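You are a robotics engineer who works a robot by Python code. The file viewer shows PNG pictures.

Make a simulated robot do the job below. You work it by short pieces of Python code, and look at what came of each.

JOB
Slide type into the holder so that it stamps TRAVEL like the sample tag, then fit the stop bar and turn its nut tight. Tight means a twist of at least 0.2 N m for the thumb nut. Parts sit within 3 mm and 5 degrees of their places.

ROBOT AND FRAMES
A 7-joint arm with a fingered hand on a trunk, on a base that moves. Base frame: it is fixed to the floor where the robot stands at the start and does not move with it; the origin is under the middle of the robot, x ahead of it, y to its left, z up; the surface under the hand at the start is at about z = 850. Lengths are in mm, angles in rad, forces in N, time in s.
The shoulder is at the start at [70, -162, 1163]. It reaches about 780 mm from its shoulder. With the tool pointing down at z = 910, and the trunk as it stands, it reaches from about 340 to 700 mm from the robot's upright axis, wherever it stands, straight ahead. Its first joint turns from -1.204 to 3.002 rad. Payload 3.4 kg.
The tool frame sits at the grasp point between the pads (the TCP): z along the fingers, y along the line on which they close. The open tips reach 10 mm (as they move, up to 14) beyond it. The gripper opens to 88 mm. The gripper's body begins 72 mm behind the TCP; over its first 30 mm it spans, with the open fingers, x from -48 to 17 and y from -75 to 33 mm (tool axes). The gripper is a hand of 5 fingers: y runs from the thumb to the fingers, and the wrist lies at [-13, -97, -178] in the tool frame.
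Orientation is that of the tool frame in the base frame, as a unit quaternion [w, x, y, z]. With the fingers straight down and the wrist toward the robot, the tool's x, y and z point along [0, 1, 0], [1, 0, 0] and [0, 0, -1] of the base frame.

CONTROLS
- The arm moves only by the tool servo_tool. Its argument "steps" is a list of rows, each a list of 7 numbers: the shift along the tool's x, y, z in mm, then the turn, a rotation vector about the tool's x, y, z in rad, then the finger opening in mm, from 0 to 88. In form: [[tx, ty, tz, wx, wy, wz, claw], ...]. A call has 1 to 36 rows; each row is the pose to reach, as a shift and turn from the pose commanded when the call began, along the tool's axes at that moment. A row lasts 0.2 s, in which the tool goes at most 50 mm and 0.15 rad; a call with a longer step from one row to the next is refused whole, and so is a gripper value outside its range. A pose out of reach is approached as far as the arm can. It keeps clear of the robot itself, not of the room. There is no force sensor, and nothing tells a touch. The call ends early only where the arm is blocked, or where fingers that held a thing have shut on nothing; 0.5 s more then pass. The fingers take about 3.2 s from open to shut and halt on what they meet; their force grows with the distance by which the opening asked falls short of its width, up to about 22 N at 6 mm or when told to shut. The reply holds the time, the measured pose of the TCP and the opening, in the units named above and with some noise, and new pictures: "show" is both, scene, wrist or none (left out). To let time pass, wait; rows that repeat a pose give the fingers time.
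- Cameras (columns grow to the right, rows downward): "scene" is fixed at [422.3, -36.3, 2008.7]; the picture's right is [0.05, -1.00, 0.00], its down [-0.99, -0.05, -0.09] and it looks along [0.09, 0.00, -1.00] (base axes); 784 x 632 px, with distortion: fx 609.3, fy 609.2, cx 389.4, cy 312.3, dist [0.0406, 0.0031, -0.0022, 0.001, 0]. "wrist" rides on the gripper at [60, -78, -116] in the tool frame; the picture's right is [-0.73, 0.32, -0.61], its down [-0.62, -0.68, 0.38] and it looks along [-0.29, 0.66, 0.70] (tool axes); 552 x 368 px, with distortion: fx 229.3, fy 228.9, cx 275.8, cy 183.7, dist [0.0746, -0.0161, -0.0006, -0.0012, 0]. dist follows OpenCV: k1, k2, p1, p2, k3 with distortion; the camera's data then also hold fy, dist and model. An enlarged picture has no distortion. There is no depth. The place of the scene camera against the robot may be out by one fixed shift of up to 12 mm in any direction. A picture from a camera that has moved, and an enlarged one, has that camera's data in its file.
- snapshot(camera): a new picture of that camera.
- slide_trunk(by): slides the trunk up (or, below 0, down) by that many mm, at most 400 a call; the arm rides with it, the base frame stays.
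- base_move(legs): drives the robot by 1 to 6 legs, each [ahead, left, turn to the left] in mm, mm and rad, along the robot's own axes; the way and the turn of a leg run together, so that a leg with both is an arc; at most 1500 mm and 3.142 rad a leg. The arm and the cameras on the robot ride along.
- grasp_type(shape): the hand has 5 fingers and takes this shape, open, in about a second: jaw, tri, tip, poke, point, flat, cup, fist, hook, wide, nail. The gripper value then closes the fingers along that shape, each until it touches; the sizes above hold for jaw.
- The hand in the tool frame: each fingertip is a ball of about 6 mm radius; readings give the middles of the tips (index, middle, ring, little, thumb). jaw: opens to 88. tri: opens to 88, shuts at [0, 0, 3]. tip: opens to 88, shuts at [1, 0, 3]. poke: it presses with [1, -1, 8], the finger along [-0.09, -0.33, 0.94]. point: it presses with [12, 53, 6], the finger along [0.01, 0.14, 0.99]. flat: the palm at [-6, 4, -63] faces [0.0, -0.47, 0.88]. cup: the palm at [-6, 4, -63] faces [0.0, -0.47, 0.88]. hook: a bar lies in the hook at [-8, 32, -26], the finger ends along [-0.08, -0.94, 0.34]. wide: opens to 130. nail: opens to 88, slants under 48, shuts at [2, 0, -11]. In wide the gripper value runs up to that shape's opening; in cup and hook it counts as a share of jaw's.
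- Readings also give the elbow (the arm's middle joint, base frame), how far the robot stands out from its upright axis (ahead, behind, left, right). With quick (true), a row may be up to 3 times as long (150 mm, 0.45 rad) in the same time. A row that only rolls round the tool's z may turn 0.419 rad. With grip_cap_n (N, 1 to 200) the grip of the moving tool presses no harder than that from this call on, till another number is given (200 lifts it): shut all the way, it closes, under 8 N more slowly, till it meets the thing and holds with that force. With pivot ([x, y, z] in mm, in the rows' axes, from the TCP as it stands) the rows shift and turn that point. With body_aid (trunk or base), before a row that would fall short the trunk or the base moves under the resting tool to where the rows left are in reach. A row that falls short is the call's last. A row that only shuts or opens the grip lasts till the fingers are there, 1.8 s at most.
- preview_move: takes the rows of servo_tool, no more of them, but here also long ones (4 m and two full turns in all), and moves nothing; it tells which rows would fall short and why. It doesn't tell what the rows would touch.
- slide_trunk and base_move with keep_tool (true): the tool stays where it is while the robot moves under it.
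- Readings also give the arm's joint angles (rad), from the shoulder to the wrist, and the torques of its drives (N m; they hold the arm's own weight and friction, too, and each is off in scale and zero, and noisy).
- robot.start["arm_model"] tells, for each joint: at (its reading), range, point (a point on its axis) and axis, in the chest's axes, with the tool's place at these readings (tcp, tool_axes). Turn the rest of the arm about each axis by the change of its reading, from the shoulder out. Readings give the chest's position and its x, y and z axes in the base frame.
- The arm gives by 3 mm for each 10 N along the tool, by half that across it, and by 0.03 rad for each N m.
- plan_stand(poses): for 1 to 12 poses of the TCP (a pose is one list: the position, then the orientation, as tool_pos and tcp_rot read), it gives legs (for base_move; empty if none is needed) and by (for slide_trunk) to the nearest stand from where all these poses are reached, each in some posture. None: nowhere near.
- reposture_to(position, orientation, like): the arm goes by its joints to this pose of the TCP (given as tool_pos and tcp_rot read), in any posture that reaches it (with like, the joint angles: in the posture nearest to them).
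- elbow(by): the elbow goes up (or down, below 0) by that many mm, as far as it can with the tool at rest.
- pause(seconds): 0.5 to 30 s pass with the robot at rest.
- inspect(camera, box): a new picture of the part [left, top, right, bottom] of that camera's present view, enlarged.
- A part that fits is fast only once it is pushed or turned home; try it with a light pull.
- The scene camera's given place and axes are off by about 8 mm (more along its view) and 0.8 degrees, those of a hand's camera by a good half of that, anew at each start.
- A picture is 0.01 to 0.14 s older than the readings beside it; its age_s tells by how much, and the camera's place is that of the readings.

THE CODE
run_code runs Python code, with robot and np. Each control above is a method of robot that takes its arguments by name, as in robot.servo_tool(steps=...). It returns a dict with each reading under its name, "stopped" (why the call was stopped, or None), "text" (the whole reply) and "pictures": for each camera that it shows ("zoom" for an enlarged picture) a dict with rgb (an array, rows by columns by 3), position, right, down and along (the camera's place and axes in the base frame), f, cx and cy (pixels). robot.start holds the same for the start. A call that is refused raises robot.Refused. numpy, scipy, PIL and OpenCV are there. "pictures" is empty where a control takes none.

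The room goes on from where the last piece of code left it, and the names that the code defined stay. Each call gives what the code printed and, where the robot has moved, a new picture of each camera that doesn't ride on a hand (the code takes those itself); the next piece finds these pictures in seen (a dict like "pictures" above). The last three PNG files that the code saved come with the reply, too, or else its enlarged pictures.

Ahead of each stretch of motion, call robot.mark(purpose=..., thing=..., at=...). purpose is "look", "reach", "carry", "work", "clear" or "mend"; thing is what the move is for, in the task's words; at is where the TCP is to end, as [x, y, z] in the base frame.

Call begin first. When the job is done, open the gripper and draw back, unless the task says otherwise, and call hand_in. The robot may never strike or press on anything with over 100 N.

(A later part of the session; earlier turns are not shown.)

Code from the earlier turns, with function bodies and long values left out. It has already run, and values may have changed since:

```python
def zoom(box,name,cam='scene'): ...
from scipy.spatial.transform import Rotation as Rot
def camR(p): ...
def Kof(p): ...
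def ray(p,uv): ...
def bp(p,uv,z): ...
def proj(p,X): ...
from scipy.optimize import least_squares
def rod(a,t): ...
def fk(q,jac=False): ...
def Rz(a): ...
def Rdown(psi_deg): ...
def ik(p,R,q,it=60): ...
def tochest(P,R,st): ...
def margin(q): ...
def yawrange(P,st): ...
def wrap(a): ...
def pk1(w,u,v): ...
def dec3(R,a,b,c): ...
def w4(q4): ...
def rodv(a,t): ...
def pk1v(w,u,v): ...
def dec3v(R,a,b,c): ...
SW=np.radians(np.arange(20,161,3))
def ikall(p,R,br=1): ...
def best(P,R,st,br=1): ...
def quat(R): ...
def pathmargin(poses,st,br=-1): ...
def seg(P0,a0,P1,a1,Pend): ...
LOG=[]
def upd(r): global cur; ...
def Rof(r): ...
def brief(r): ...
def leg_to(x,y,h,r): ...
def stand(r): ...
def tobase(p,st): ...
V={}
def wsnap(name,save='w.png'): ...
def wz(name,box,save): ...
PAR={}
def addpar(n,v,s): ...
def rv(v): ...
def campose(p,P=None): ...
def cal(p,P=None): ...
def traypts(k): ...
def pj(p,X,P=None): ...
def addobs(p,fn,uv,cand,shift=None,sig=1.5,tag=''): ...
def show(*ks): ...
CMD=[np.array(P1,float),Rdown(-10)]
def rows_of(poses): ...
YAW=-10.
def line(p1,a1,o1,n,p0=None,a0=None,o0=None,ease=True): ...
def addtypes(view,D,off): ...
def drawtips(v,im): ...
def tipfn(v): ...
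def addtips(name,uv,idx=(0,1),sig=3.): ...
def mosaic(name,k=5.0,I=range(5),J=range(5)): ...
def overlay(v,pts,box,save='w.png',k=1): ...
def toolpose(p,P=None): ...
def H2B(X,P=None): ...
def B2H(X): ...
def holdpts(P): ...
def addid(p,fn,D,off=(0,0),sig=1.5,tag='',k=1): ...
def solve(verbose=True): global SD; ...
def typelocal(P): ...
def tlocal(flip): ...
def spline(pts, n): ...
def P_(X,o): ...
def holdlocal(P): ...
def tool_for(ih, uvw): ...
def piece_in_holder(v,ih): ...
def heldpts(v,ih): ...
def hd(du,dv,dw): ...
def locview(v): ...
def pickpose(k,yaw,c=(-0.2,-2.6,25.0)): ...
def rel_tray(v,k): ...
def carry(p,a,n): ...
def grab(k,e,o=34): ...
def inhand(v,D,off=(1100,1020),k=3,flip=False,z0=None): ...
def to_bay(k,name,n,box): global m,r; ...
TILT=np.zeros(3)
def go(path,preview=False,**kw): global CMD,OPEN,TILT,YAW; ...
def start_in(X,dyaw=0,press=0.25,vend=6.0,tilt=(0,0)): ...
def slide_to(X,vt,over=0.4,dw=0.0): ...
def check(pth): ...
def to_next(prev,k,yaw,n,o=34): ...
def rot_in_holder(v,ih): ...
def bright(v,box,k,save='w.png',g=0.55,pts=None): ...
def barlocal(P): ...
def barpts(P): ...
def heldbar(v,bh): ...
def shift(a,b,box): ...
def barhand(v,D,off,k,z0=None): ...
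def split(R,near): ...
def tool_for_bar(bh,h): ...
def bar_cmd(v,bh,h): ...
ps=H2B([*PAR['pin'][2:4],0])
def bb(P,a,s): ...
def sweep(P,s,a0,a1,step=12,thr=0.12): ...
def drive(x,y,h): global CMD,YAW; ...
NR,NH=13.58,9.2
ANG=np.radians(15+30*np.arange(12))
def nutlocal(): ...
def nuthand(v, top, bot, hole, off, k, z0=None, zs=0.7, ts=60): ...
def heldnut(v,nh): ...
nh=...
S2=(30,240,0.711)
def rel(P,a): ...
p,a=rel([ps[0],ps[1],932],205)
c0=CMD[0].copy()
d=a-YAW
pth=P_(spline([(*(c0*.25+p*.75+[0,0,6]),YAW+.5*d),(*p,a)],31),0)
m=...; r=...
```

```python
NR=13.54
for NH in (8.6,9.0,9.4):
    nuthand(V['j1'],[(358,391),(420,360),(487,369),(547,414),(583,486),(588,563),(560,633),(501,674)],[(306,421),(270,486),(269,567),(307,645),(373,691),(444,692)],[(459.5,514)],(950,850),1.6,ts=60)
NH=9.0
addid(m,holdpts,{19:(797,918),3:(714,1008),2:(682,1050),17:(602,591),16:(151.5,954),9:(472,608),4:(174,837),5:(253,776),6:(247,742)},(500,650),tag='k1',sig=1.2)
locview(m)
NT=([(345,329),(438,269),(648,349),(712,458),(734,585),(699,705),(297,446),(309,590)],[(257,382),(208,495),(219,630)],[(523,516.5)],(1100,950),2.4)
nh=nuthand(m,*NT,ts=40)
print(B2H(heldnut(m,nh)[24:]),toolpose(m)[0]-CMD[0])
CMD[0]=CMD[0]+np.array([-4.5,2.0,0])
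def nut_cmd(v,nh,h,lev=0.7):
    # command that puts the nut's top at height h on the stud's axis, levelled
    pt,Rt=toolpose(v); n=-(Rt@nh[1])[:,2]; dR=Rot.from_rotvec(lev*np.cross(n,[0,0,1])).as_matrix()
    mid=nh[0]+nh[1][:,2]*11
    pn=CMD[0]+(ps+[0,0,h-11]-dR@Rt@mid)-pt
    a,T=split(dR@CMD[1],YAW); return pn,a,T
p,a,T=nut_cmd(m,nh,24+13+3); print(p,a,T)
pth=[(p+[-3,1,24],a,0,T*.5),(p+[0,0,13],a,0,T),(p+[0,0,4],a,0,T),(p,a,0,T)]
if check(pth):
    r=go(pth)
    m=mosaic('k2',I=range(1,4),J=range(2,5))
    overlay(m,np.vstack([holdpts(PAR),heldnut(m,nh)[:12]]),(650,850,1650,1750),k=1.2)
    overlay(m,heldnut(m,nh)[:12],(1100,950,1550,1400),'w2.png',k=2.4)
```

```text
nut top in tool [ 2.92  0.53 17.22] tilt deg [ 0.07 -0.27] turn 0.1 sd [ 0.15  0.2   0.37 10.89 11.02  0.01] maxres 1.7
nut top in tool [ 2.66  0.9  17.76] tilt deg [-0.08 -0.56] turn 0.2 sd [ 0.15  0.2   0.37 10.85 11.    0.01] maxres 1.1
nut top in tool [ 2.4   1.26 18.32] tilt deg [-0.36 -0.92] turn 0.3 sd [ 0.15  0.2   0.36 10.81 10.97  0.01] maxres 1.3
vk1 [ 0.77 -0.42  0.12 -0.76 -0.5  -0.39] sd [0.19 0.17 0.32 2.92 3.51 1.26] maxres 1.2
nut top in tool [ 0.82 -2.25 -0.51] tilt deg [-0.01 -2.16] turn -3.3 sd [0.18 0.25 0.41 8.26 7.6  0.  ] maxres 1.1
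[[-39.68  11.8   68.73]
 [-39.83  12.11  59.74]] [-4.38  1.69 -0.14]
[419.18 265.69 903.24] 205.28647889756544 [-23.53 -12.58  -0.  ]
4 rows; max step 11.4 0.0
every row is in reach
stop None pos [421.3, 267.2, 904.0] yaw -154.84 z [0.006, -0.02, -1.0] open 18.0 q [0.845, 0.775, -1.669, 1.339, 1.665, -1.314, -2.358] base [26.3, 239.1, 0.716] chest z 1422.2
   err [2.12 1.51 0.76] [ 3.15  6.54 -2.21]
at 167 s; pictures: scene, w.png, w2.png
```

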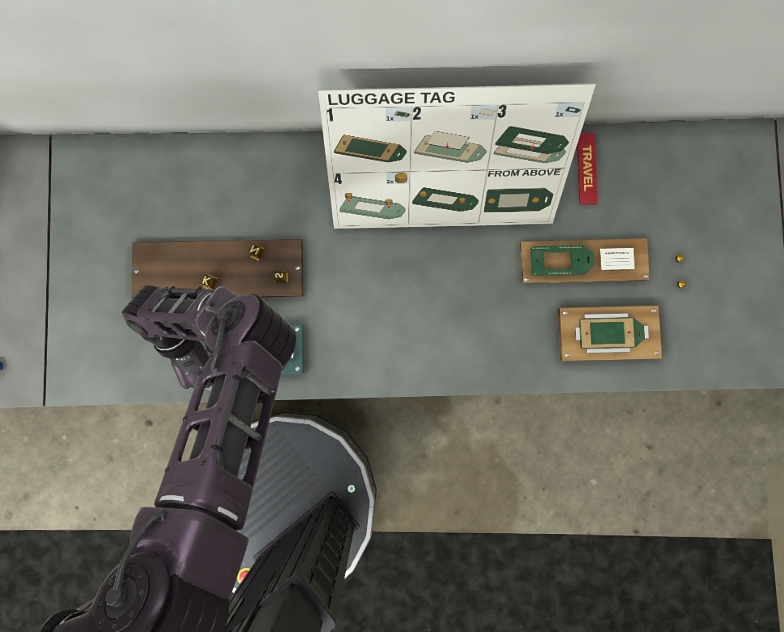

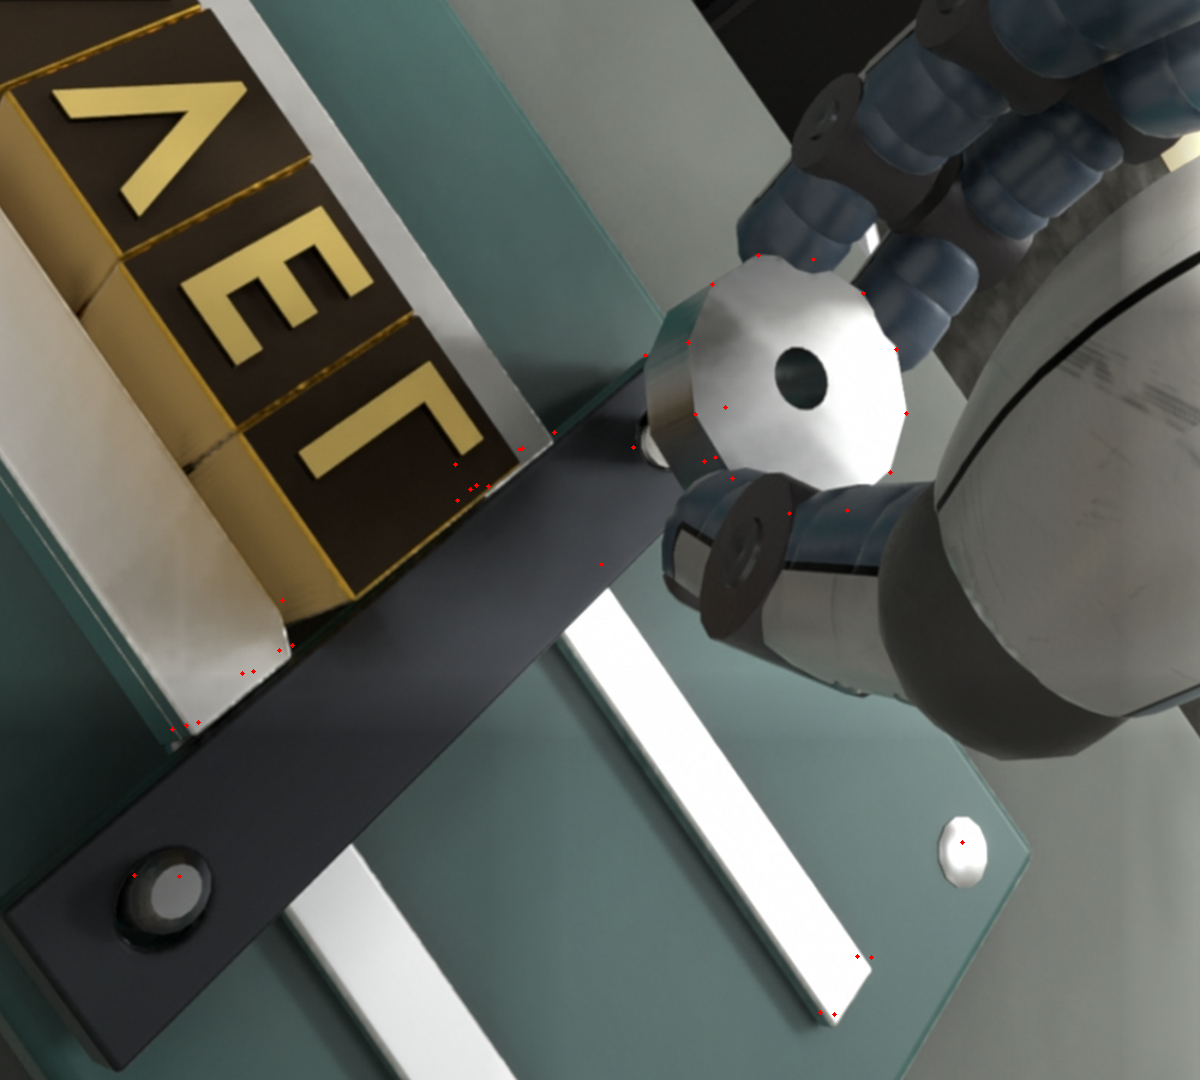

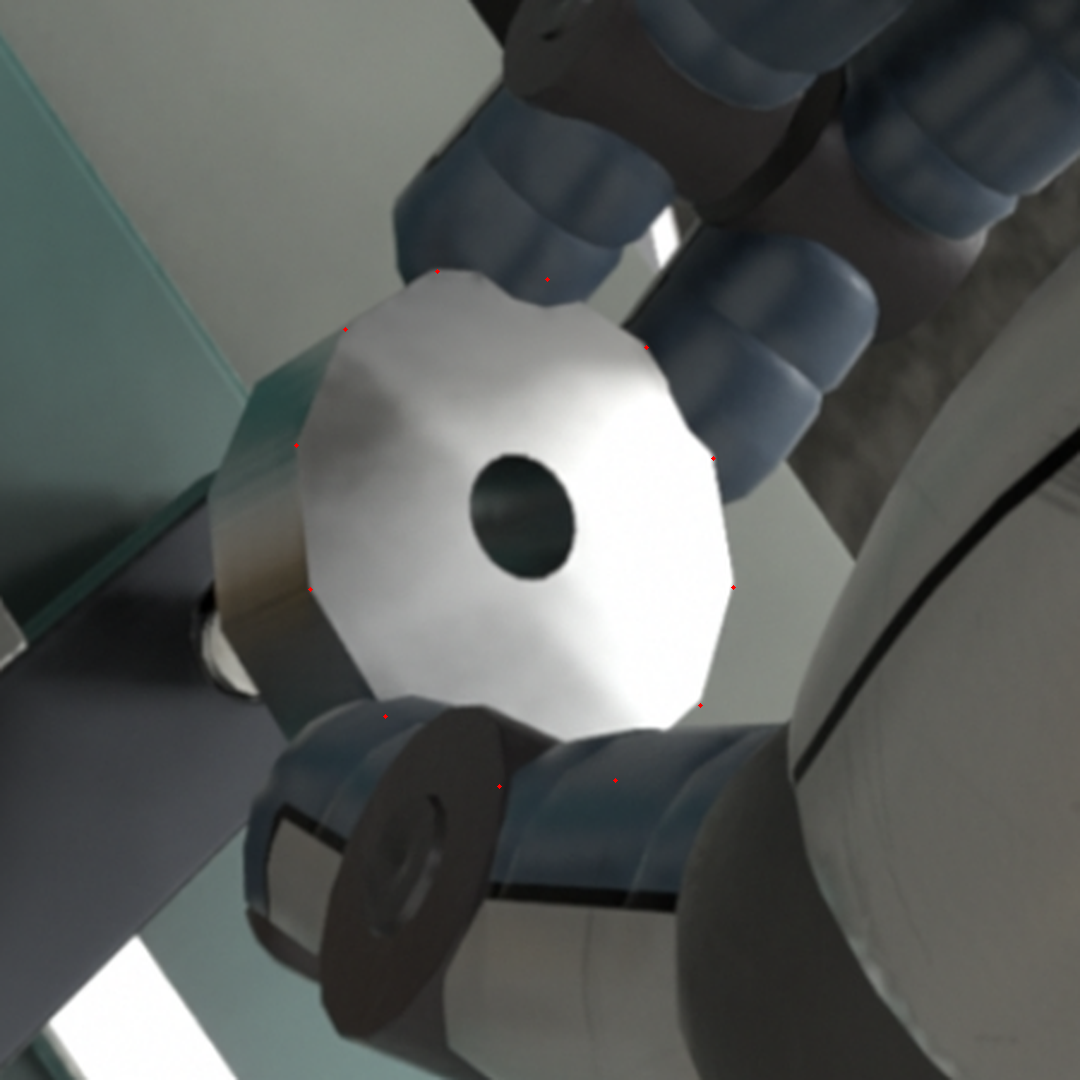

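```python
addid(m,holdpts,{19:(963,852),3:(872,969),2:(834,1025),16:(176,892),9:(553,441),4:(194,735),5:(290,656),6:(281,612)},(650,850),k=1.2,tag='k2',sig=1.2)
locview(m)
print(B2H(heldnut(m,nh)[24:]),toolpose(m)[0]-CMD[0],PAR['pin'])
p,a,T=nut_cmd(m,nh,36,lev=0.3); print(p,a,T,p-CMD[0])
print(cur['text'])
```

```text
vk2 [-0.71 -0.79 -0.19  0.54  0.57  0.16] sd [0.11 0.12 0.32 2.87 3.51 1.23] maxres 0.8
[[-33.31   7.96  40.18]
 [-33.39   8.09  31.19]] [ 0.84 -0.76  0.05] [ 30.06   8.45 -34.05   8.57  15.82  23.95]
[418.47 266.15 899.05] 205.28598468713085 [-27.59 -15.5   -0.  ] [-0.71  0.46 -4.19]
time: 166.8
tool_pos: [421.3, 267.2, 904.0]
tcp_rot: [0.007, 0.844, -0.536, 0.008]
opening: 18.0
shape: tri
fingertips: [[6.9, 13.0, 3.0], [-7.7, 12.4, 3.6], [-20.1, -3.8, -54.9], [-30.3, -3.8, -58.9], [-0.3, -19.3, 2.6]]
joint angles: [0.845, 0.775, -1.669, 1.339, 1.665, -1.314, -2.358]
joint torques: [10.72, 2.46, 3.39, 0.11, 0.34, -0.35, 0.12]
elbow: [450.2, 134.4, 1255.5]
joints allow a turn about the tool's z of: [1.745, -1.92]
trunk travel left (down, up): [-907.0, 33.0]
robot x, y, heading: [26.3, 239.1, 0.716]
stands out: [473.0, 261.0, 261.0, 433.0]
chest position: [37.6, 235.4, 1422.2]
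chest axes: [[0.7519, 0.6592, -0.0062], [-0.6592, 0.752, 0.0075], [0.0096, -0.0015, 1.0]]
at 167 s; pictures: none, as the robot has not moved
```

```python
r=go([(p+[0,0,h],a,0,T) for h in (2.5,0.5,-1.2,-2.5)]); print(r['fingertips'],r['joint torques'],LOG[-2]['joint torques'])
m=mosaic('k3',I=range(1,4),J=range(2,5))
overlay(m,np.vstack([holdpts(PAR),heldnut(m,nh)[:12]]),(650,850,1650,1750),k=1.2)
overlay(m,heldnut(m,nh)[:12],(1100,950,1550,1400),'w2.png',k=2.4)
```

```text
stop None pos [418.5, 265.3, 896.5] yaw -154.74 z [0.013, -0.027, -1.0] open 18.0 q [0.908, 0.75, -1.801, 1.319, 1.73, -1.243, -2.36] base [26.3, 239.0, 0.716] chest z 1420.7
   err [ 0.03 -0.85 -0.05] [ 0.15  2.08 -0.48]
[[6.9, 13.0, 3.0], [-7.7, 12.4, 3.6], [-20.1, -3.8, -54.9], [-30.3, -3.8, -58.9], [-0.3, -19.3, 2.6]] [9.8, 1.15, 3.49, 0.0, 0.38, -0.37, 0.13] [10.72, 2.46, 3.39, 0.11, 0.34, -0.35, 0.12]
at 168 s; pictures: scene, w.png, w2.png
```

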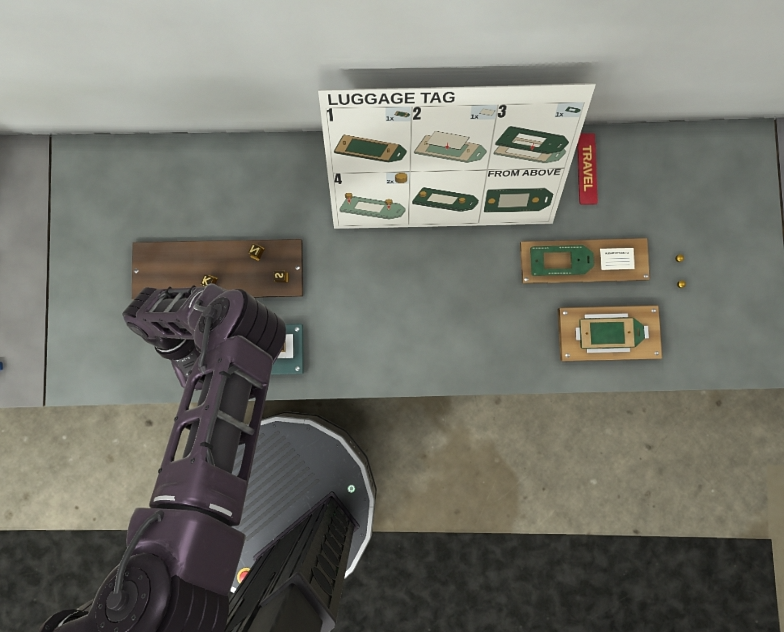

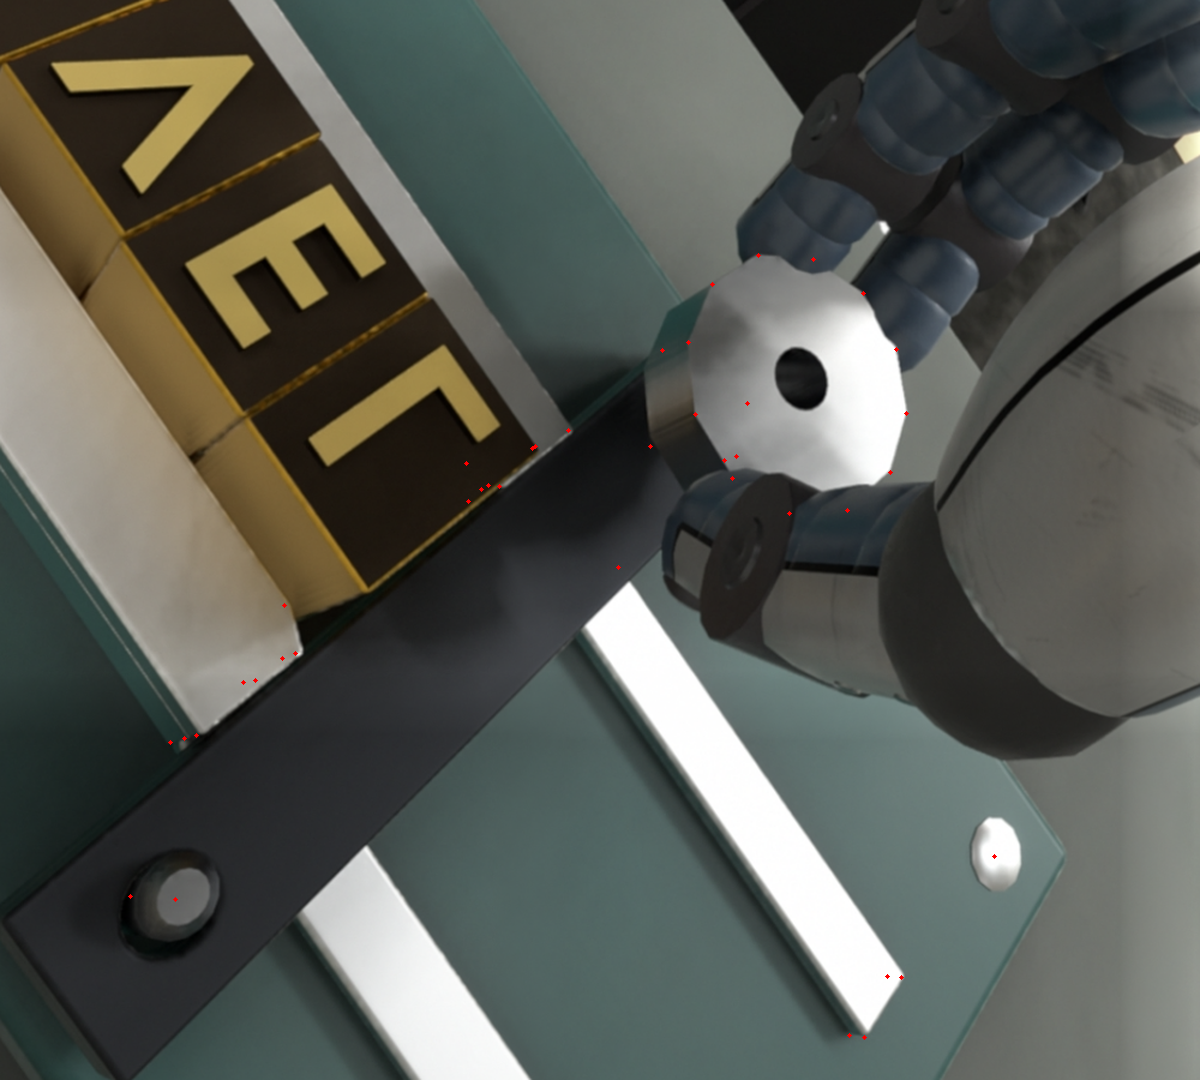

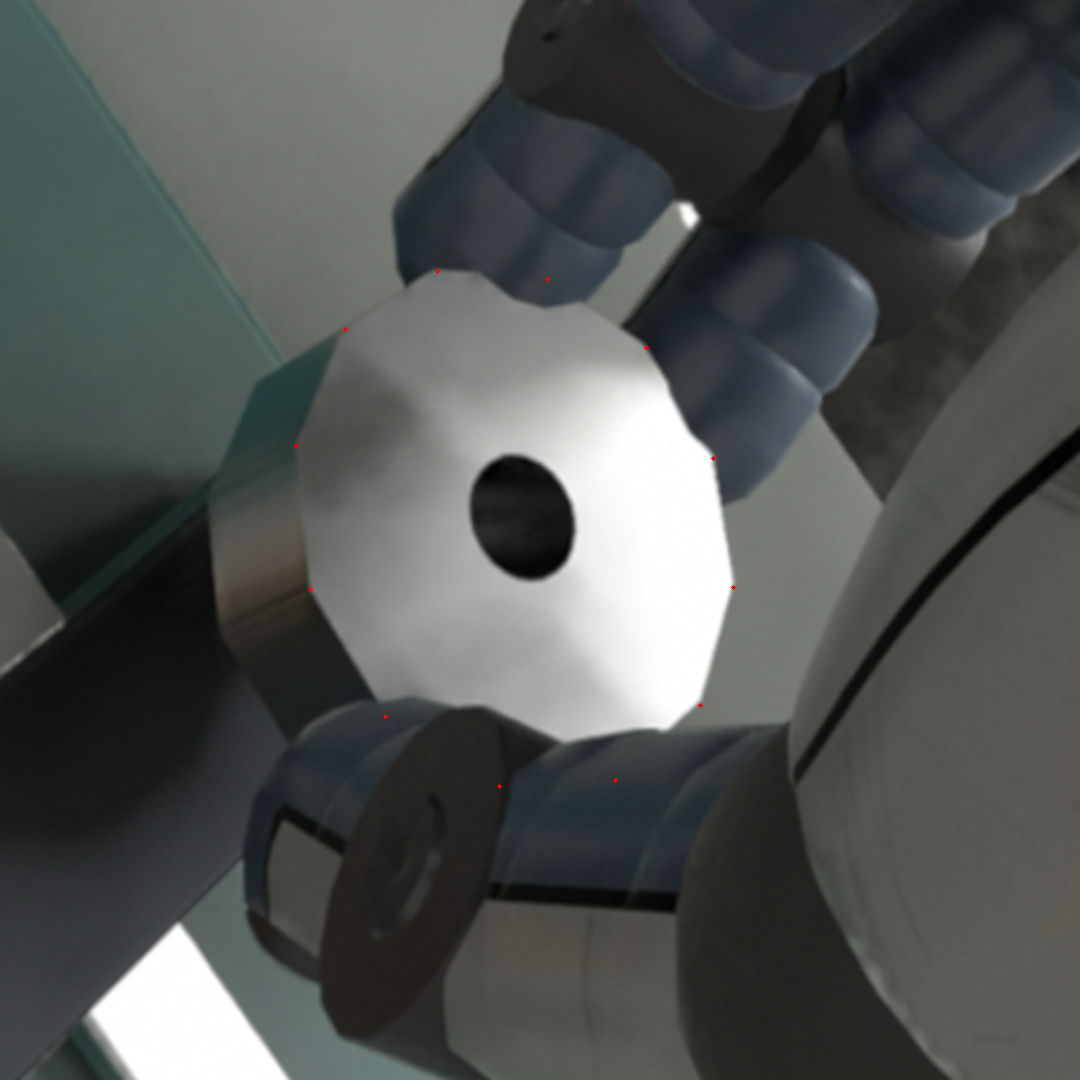

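```python
addid(m,holdpts,{19:(996.5,854),3:(904,975),2:(867,1034),16:(181,896),9:(572,429),4:(202,733),5:(303,651),6:(292,603)},(650,850),k=1.2,tag='k3',sig=1.2)
locview(m)
print(B2H(heldnut(m,nh)[24:]),toolpose(m)[0]-CMD[0])
p,a,T=nut_cmd(m,nh,29.8,lev=0.0); print(p,a,T,p-CMD[0])
if np.abs(p-CMD[0])[:2].max()<1.5:
    r=go([(p+[0,0,h],a,0,T) for h in (2.4,1,0)]); print(r['fingertips'],r['joint torques'],LOG[-2]['joint torques'])
    m=mosaic('k4',I=range(1,4),J=range(2,5))
    overlay(m,np.vstack([holdpts(PAR),heldnut(m,nh)[:12]]),(650,850,1650,1750),k=1.2)
    overlay(m,heldnut(m,nh)[:12],(1100,950,1550,1400),'w2.png',k=2.4)
```

```text
vk3 [ 0.54 -0.23  0.07  1.21  0.15  0.14] sd [0.1  0.1  0.31 2.85 3.49 1.18] maxres 1.2
[[-34.28   8.59  33.39]
 [-34.3    8.65  24.39]] [ 0.54 -0.66 -0.06]
[418.72 266.07 892.96] 205.2859814740439 [-27.59 -15.5    0.  ] [ 0.25 -0.08 -3.59]
stop None pos [419.3, 265.1, 893.0] yaw -154.74 z [0.013, -0.027, -1.0] open 18.0 q [0.901, 0.74, -1.799, 1.299, 1.731, -1.241, -2.372] base [26.3, 239.0, 0.716] chest z 1420.7
   err [ 0.58 -0.97  0.04] [ 0.15  2.08 -0.48]
[[6.9, 13.0, 3.0], [-7.7, 12.0, 2.4], [-20.1, -3.8, -54.9], [-30.3, -3.8, -58.9], [-0.3, -18.4, 3.5]] [9.74, 1.03, 3.46, -0.1, 0.57, -0.46, 0.07] [9.8, 1.15, 3.49, 0.0, 0.38, -0.37, 0.13]
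at 169 s; pictures: scene, w.png, w2.png
```

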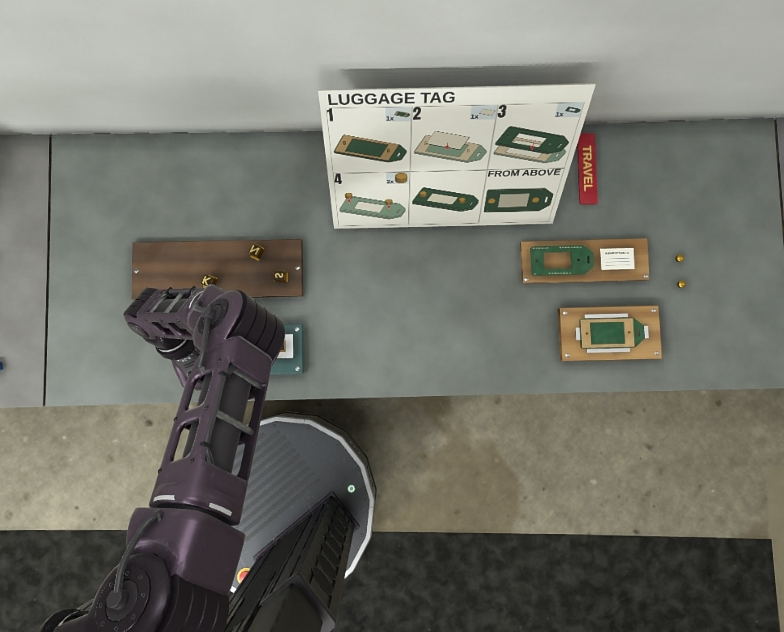

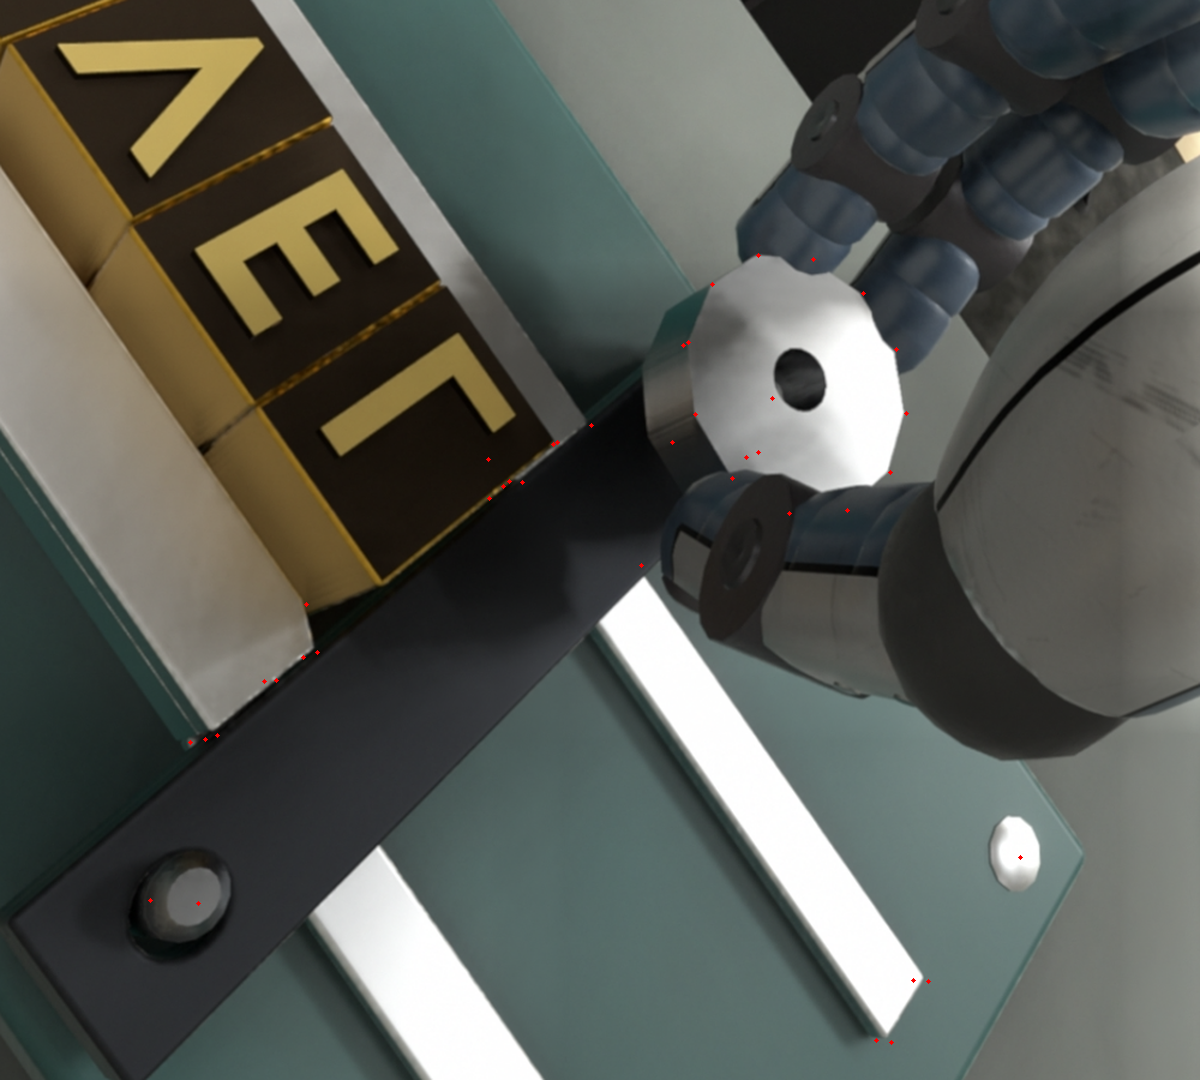

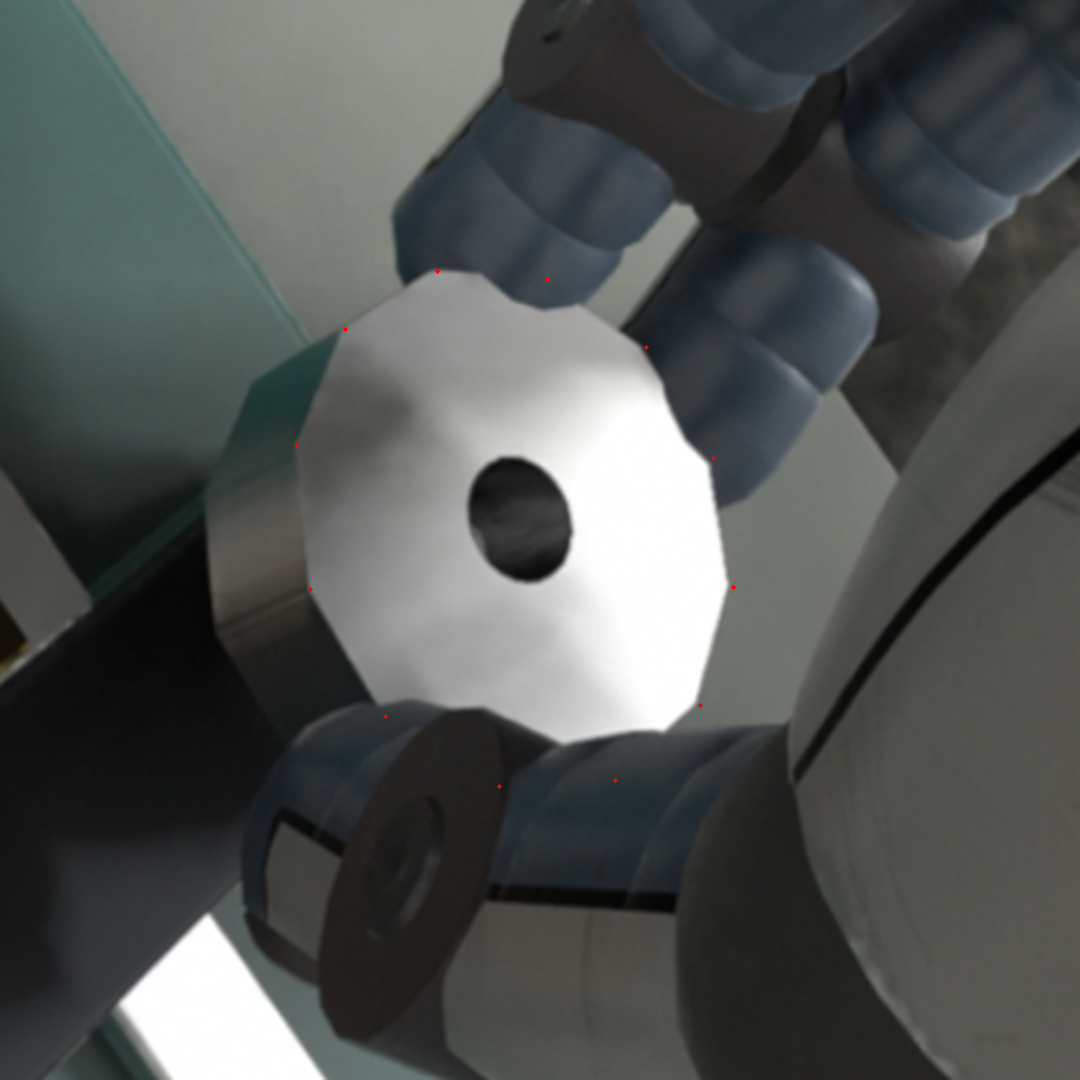

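```python
c0=CMD[0].copy()
r=go([(c0+[0,0,-h],YAW,0,TILT) for h in (1,2.2,3)]); print(r['fingertips'],r['joint torques'],LOG[-2]['joint torques'])
m=mosaic('k5',I=range(1,4),J=range(2,5))
overlay(m,np.vstack([holdpts(PAR),heldnut(m,nh)[:12]]),(650,850,1650,1750),k=1.2)
overlay(m,heldnut(m,nh)[:12],(1100,950,1550,1400),'w2.png',k=2.4)
```

```text
stop None pos [419.8, 266.9, 891.6] yaw -154.74 z [0.013, -0.027, -1.0] open 17.8 q [0.895, 0.735, -1.798, 1.286, 1.733, -1.243, -2.379] base [26.3, 239.0, 0.716] chest z 1420.1
   err [1.08 0.83 1.64] [ 0.15  2.08 -0.48]
[[6.9, 13.0, 3.0], [-7.7, 12.0, 2.4], [-20.1, -3.8, -54.9], [-30.3, -3.8, -58.9], [-0.7, -19.4, 1.5]] [8.76, 0.99, 2.7, -0.66, 0.2, 0.15, -0.02] [9.74, 1.03, 3.46, -0.1, 0.57, -0.46, 0.07]
at 170 s; pictures: scene, w.png, w2.png
```

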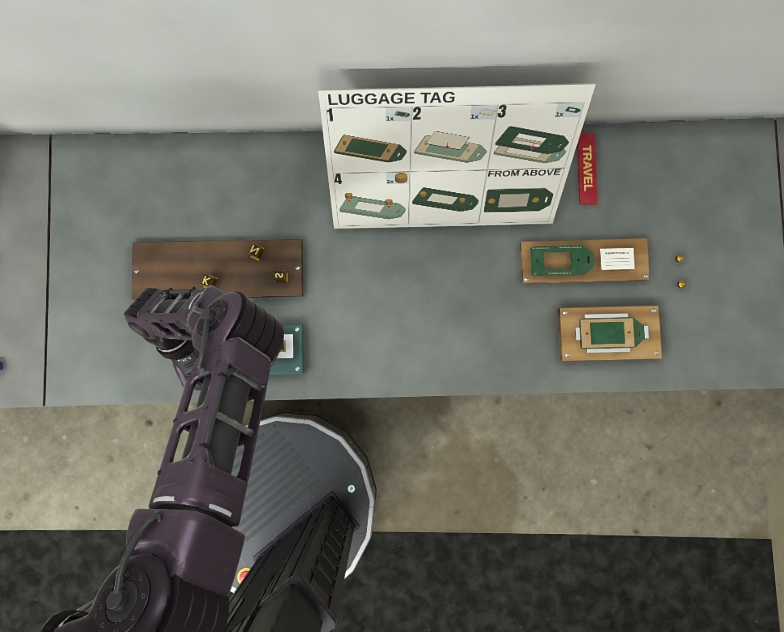

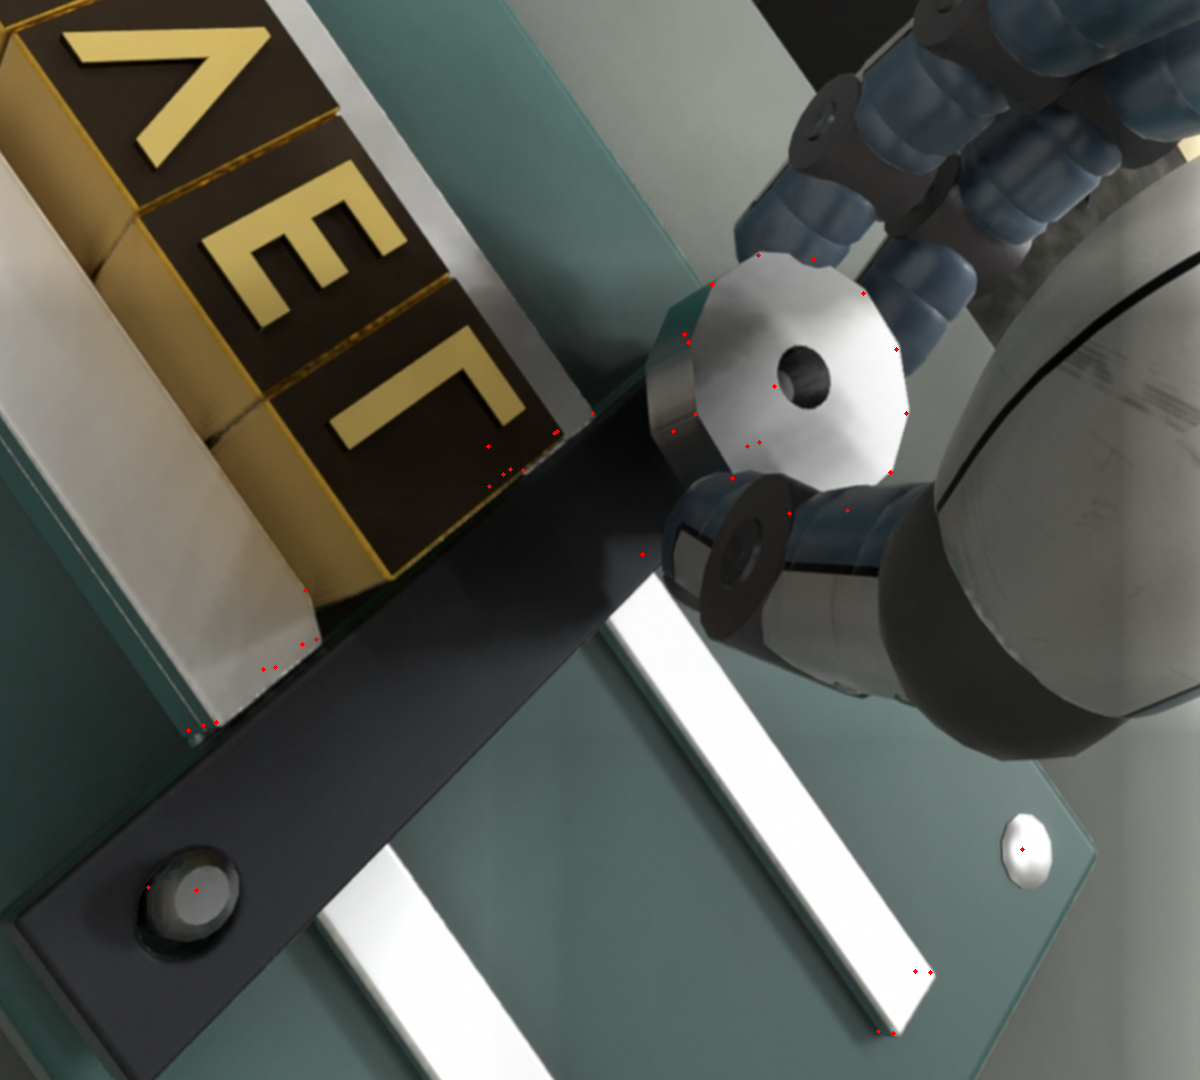

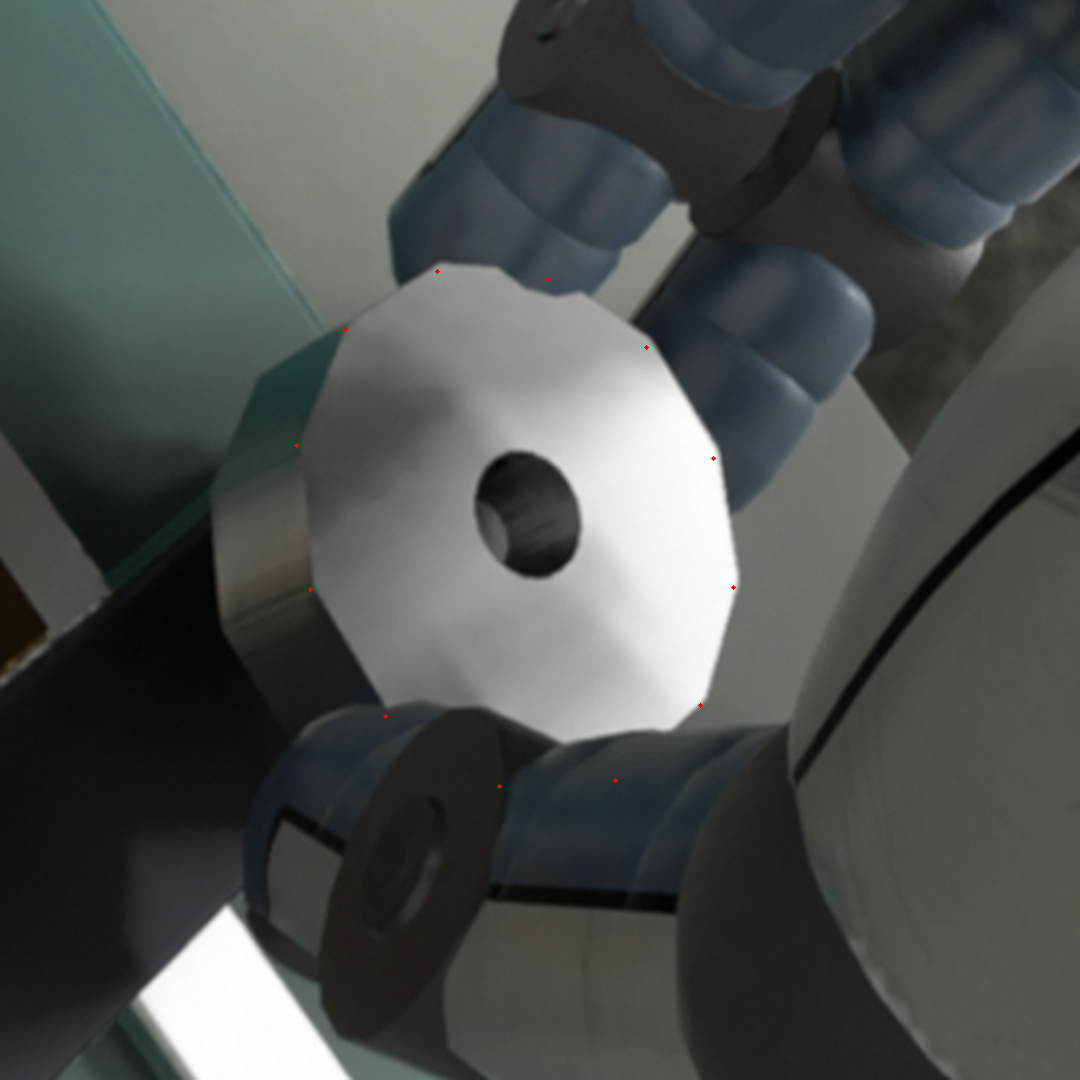

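```python
addid(m,holdpts,{19:(1027,851),3:(936,974),2:(899,1035),16:(202,892),9:(597,415),4:(221,727),5:(323,643),6:(312,594)},(650,850),k=1.2,tag='k5',sig=1.2)
locview(m)
nh=nuthand(m,[(348,323),(442,262),(653,340),(719,451),(739,579),(707,701),(300,443),(313,588)],[(259,378),(211,492),(222,627)],[(528,514)],(1100,950),2.4,ts=40)
print(B2H(heldnut(m,nh)[24:]),toolpose(m)[0]-CMD[0])
def turn_path(a1,o,dz=0.,piv=None,vmax=0.145,n=None):
    piv=nh[0] if piv is None else np.array(piv,float)
    C=CMD[0]+CMD[1]@piv; D=np.radians(a1-YAW)
    n=n or int(np.ceil(abs(D)/vmax))+2; s=np.arange(1,n+1)/n; e=min(.5,2./n); vm=1/(1-e)
    s=np.where(s<e,vm*s*s/(2*e),np.where(s>1-e,1-vm*(1-s)**2/(2*e),vm*(s-e/2)))
    return [(C+Rz(D*t)@(CMD[0]-C)+[0,0,dz*t],YAW+np.degrees(D*t),o,Rz(D*t)@TILT) for t in s]
pth=turn_path(-5,0,-0.5)
print(check(pth))
```

```text
vk5 [ 0.21 -0.47 -0.23 -0.78 -1.24 -0.76] sd [0.1  0.1  0.3  2.82 3.49 1.22] maxres 1.1
nut top in tool [ 1.27 -2.63 -1.76] tilt deg [-0.31 -2.02] turn -3.8 sd [0.18 0.24 0.4  8.19 7.54 0.  ] maxres 1.1
[[-33.49   8.44  29.44]
 [-33.53   8.45  20.44]] [ 0.57 -0.47  1.31]
28 rows; max step 0.4 0.141
would fall short: row 24, 25 (row 24: joint 5 at its end (1 is at the shoulder); short by 1.0 mm and 0.087 rad; another posture of the arm reaches the last pose; with body_aid the robot looks for a place from which the rows are in reach)
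False
at 170 s; pictures: scene
```

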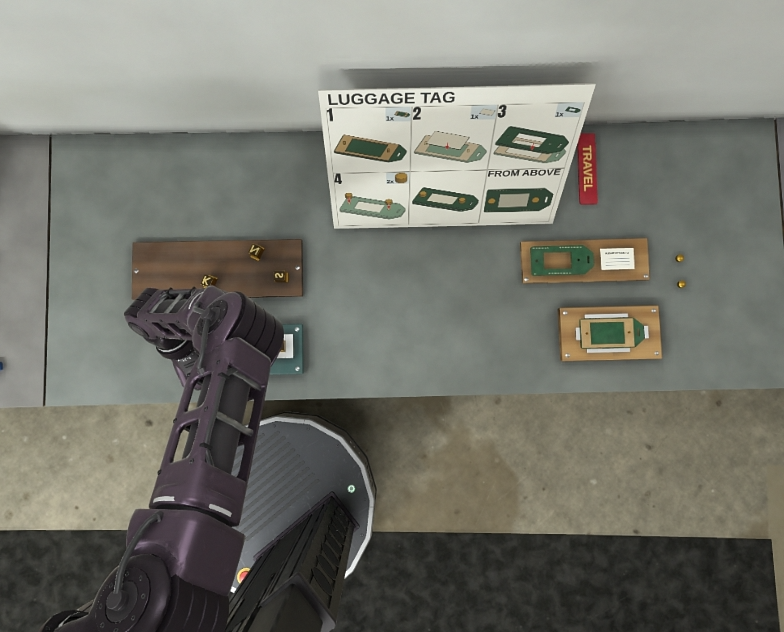

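```python
st=stand(cur); qn=np.array(cur['joint angles'])
Q=ikall(*tochest(CMD[0],CMD[1],st),-1); i=np.abs(Q-qn).max(1).argmin(); print(np.degrees(SW[i]),Q[i])
for x in pth[1::2]:
    Q=ikall(*tochest(x[0],rv(x[3])@Rdown(x[1]),st),-1)
    print(round(x[1]),Q[i-10],Q[i-5][4:],Q[i][4:],Q[i+3][4:])
for a1 in (25,35): check(turn_path(a1,0,-0.5))
```

```text
110.0 [ 0.88  0.72 -1.8   1.24  1.75 -1.25 -2.42]
197 [ 0.5   0.71 -1.08  1.23  1.39 -1.53 -2.35] [ 1.6  -1.37 -2.34] [ 1.81 -1.21 -2.36] [ 1.94 -1.12 -2.4 ]
181 [ 0.43  0.74 -0.99  1.24  1.48 -1.44 -2.19] [ 1.68 -1.28 -2.19] [ 1.9  -1.12 -2.23] [ 2.04 -1.03 -2.28]
165 [ 0.35  0.78 -0.88  1.27  1.54 -1.33 -2.02] [ 1.74 -1.17 -2.04] [ 1.97 -1.01 -2.09] [ 2.12 -0.92 -2.14]
149 [ 0.24  0.81 -0.77  1.32  1.57 -1.2  -1.84] [ 1.78 -1.03 -1.86] [ 2.01 -0.87 -1.93] [ 2.18 -0.78 -2.  ]
132 [ 0.11  0.83 -0.64  1.4   1.57 -1.06 -1.64] [ 1.77 -0.88 -1.66] [ 2.02 -0.71 -1.74] [ 2.2  -0.61 -1.83]
116 [-0.03  0.84 -0.53  1.48  1.52 -0.9  -1.41] [ 1.71 -0.71 -1.42] [ 1.96 -0.53 -1.5 ] [ 2.17 -0.43 -1.62]
100 [-0.15  0.82 -0.43  1.57  1.4  -0.74 -1.12] [ 1.54 -0.54 -1.08] [ 1.74 -0.34 -1.12] [ 1.95 -0.23 -1.23]
84 [-0.26  0.81 -0.38  1.65  1.15 -0.59 -0.72] [ 1.16 -0.4  -0.54] [ 1.01 -0.21 -0.22] [ 0.6  -0.12  0.3 ]
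68 [-0.32  0.79 -0.37  1.73  0.73 -0.5  -0.13] [ 0.51 -0.37  0.28] [ 0.08 -0.31  0.89] [-0.22 -0.32  1.31]
52 [-0.34  0.78 -0.43  1.79  0.22 -0.54  0.56] [-0.   -0.52  0.99] [-0.23 -0.55  1.42] [-0.34 -0.58  1.65]
35 [-0.3   0.8  -0.56  1.84 -0.12 -0.73  1.12] [-0.22 -0.76  1.45] [-0.29 -0.82  1.75] [-0.32 -0.86  1.92]
19 [-0.18  0.83 -0.76  1.86 -0.24 -0.98  1.55] [-0.25 -1.04  1.8 ] [-0.23 -1.09  2.05] [-0.22 -1.12  2.2 ]
3 [ 0.01  0.84 -1.01  1.86 -0.21 -1.25  1.89] [-0.15 -1.29  2.12] [-0.07 -1.31  2.36] [-0.03 -1.32  2.49]
-5 [ 0.11  0.83 -1.12  1.85 -0.16 -1.37  2.05] [-0.06 -1.39  2.28] [ 0.03 -1.39  2.5 ] [ 0.09 -1.39  2.64]
24 rows; max step 0.4 0.143
every row is in reach
23 rows; max step 0.4 0.142
every row is in reach
at 170 s; pictures: scene
```

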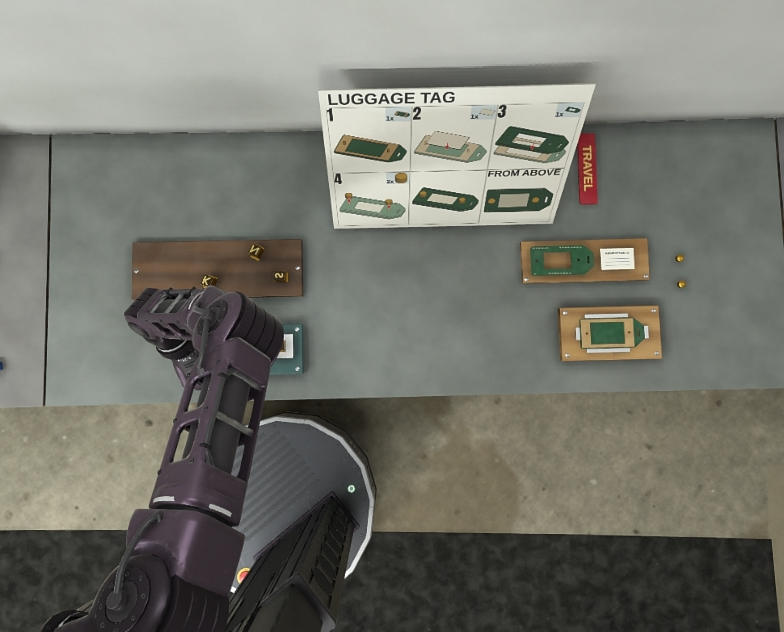

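```python
robot.mark(purpose='work',thing='thumb nut',at=[float(x) for x in ps+[0,0,27]])
pth=turn_path(25.3,0,-0.4,vmax=0.12)
if check(pth):
    r=go(pth); print(r['fingertips'],r['joint torques'])
    m=mosaic('k6',I=range(1,4),J=range(1,5))
    overlay(m,np.vstack([holdpts(PAR),heldnut(m,nh)[:12]]),(750,550,1750,1550),k=1.2)
    overlay(m,heldnut(m,nh)[:12],(1100,950,1550,1400),'w2.png',k=2.4)
```

```text
29 rows; max step 0.3 0.116
every row is in reach
stop None pos [424.3, 263.9, 891.3] yaw 25.42 z [-0.019, 0.031, -0.999] open 16.5 q [0.44, 1.009, -1.63, 1.88, 2.862, 1.044, -1.121] base [26.3, 239.0, 0.716] chest z 1421.4
   err [-0.21 -2.21  1.74] [3.08 2.95 2.08]
[[6.9, 13.0, 3.0], [-8.4, 11.6, 3.6], [-20.1, -3.8, -54.9], [-30.3, -3.8, -58.9], [0.0, -18.4, 2.7]] [3.6, 3.97, 1.81, 0.31, 0.04, 0.08, 0.08]
at 176 s; pictures: scene, w.png, w2.png
```

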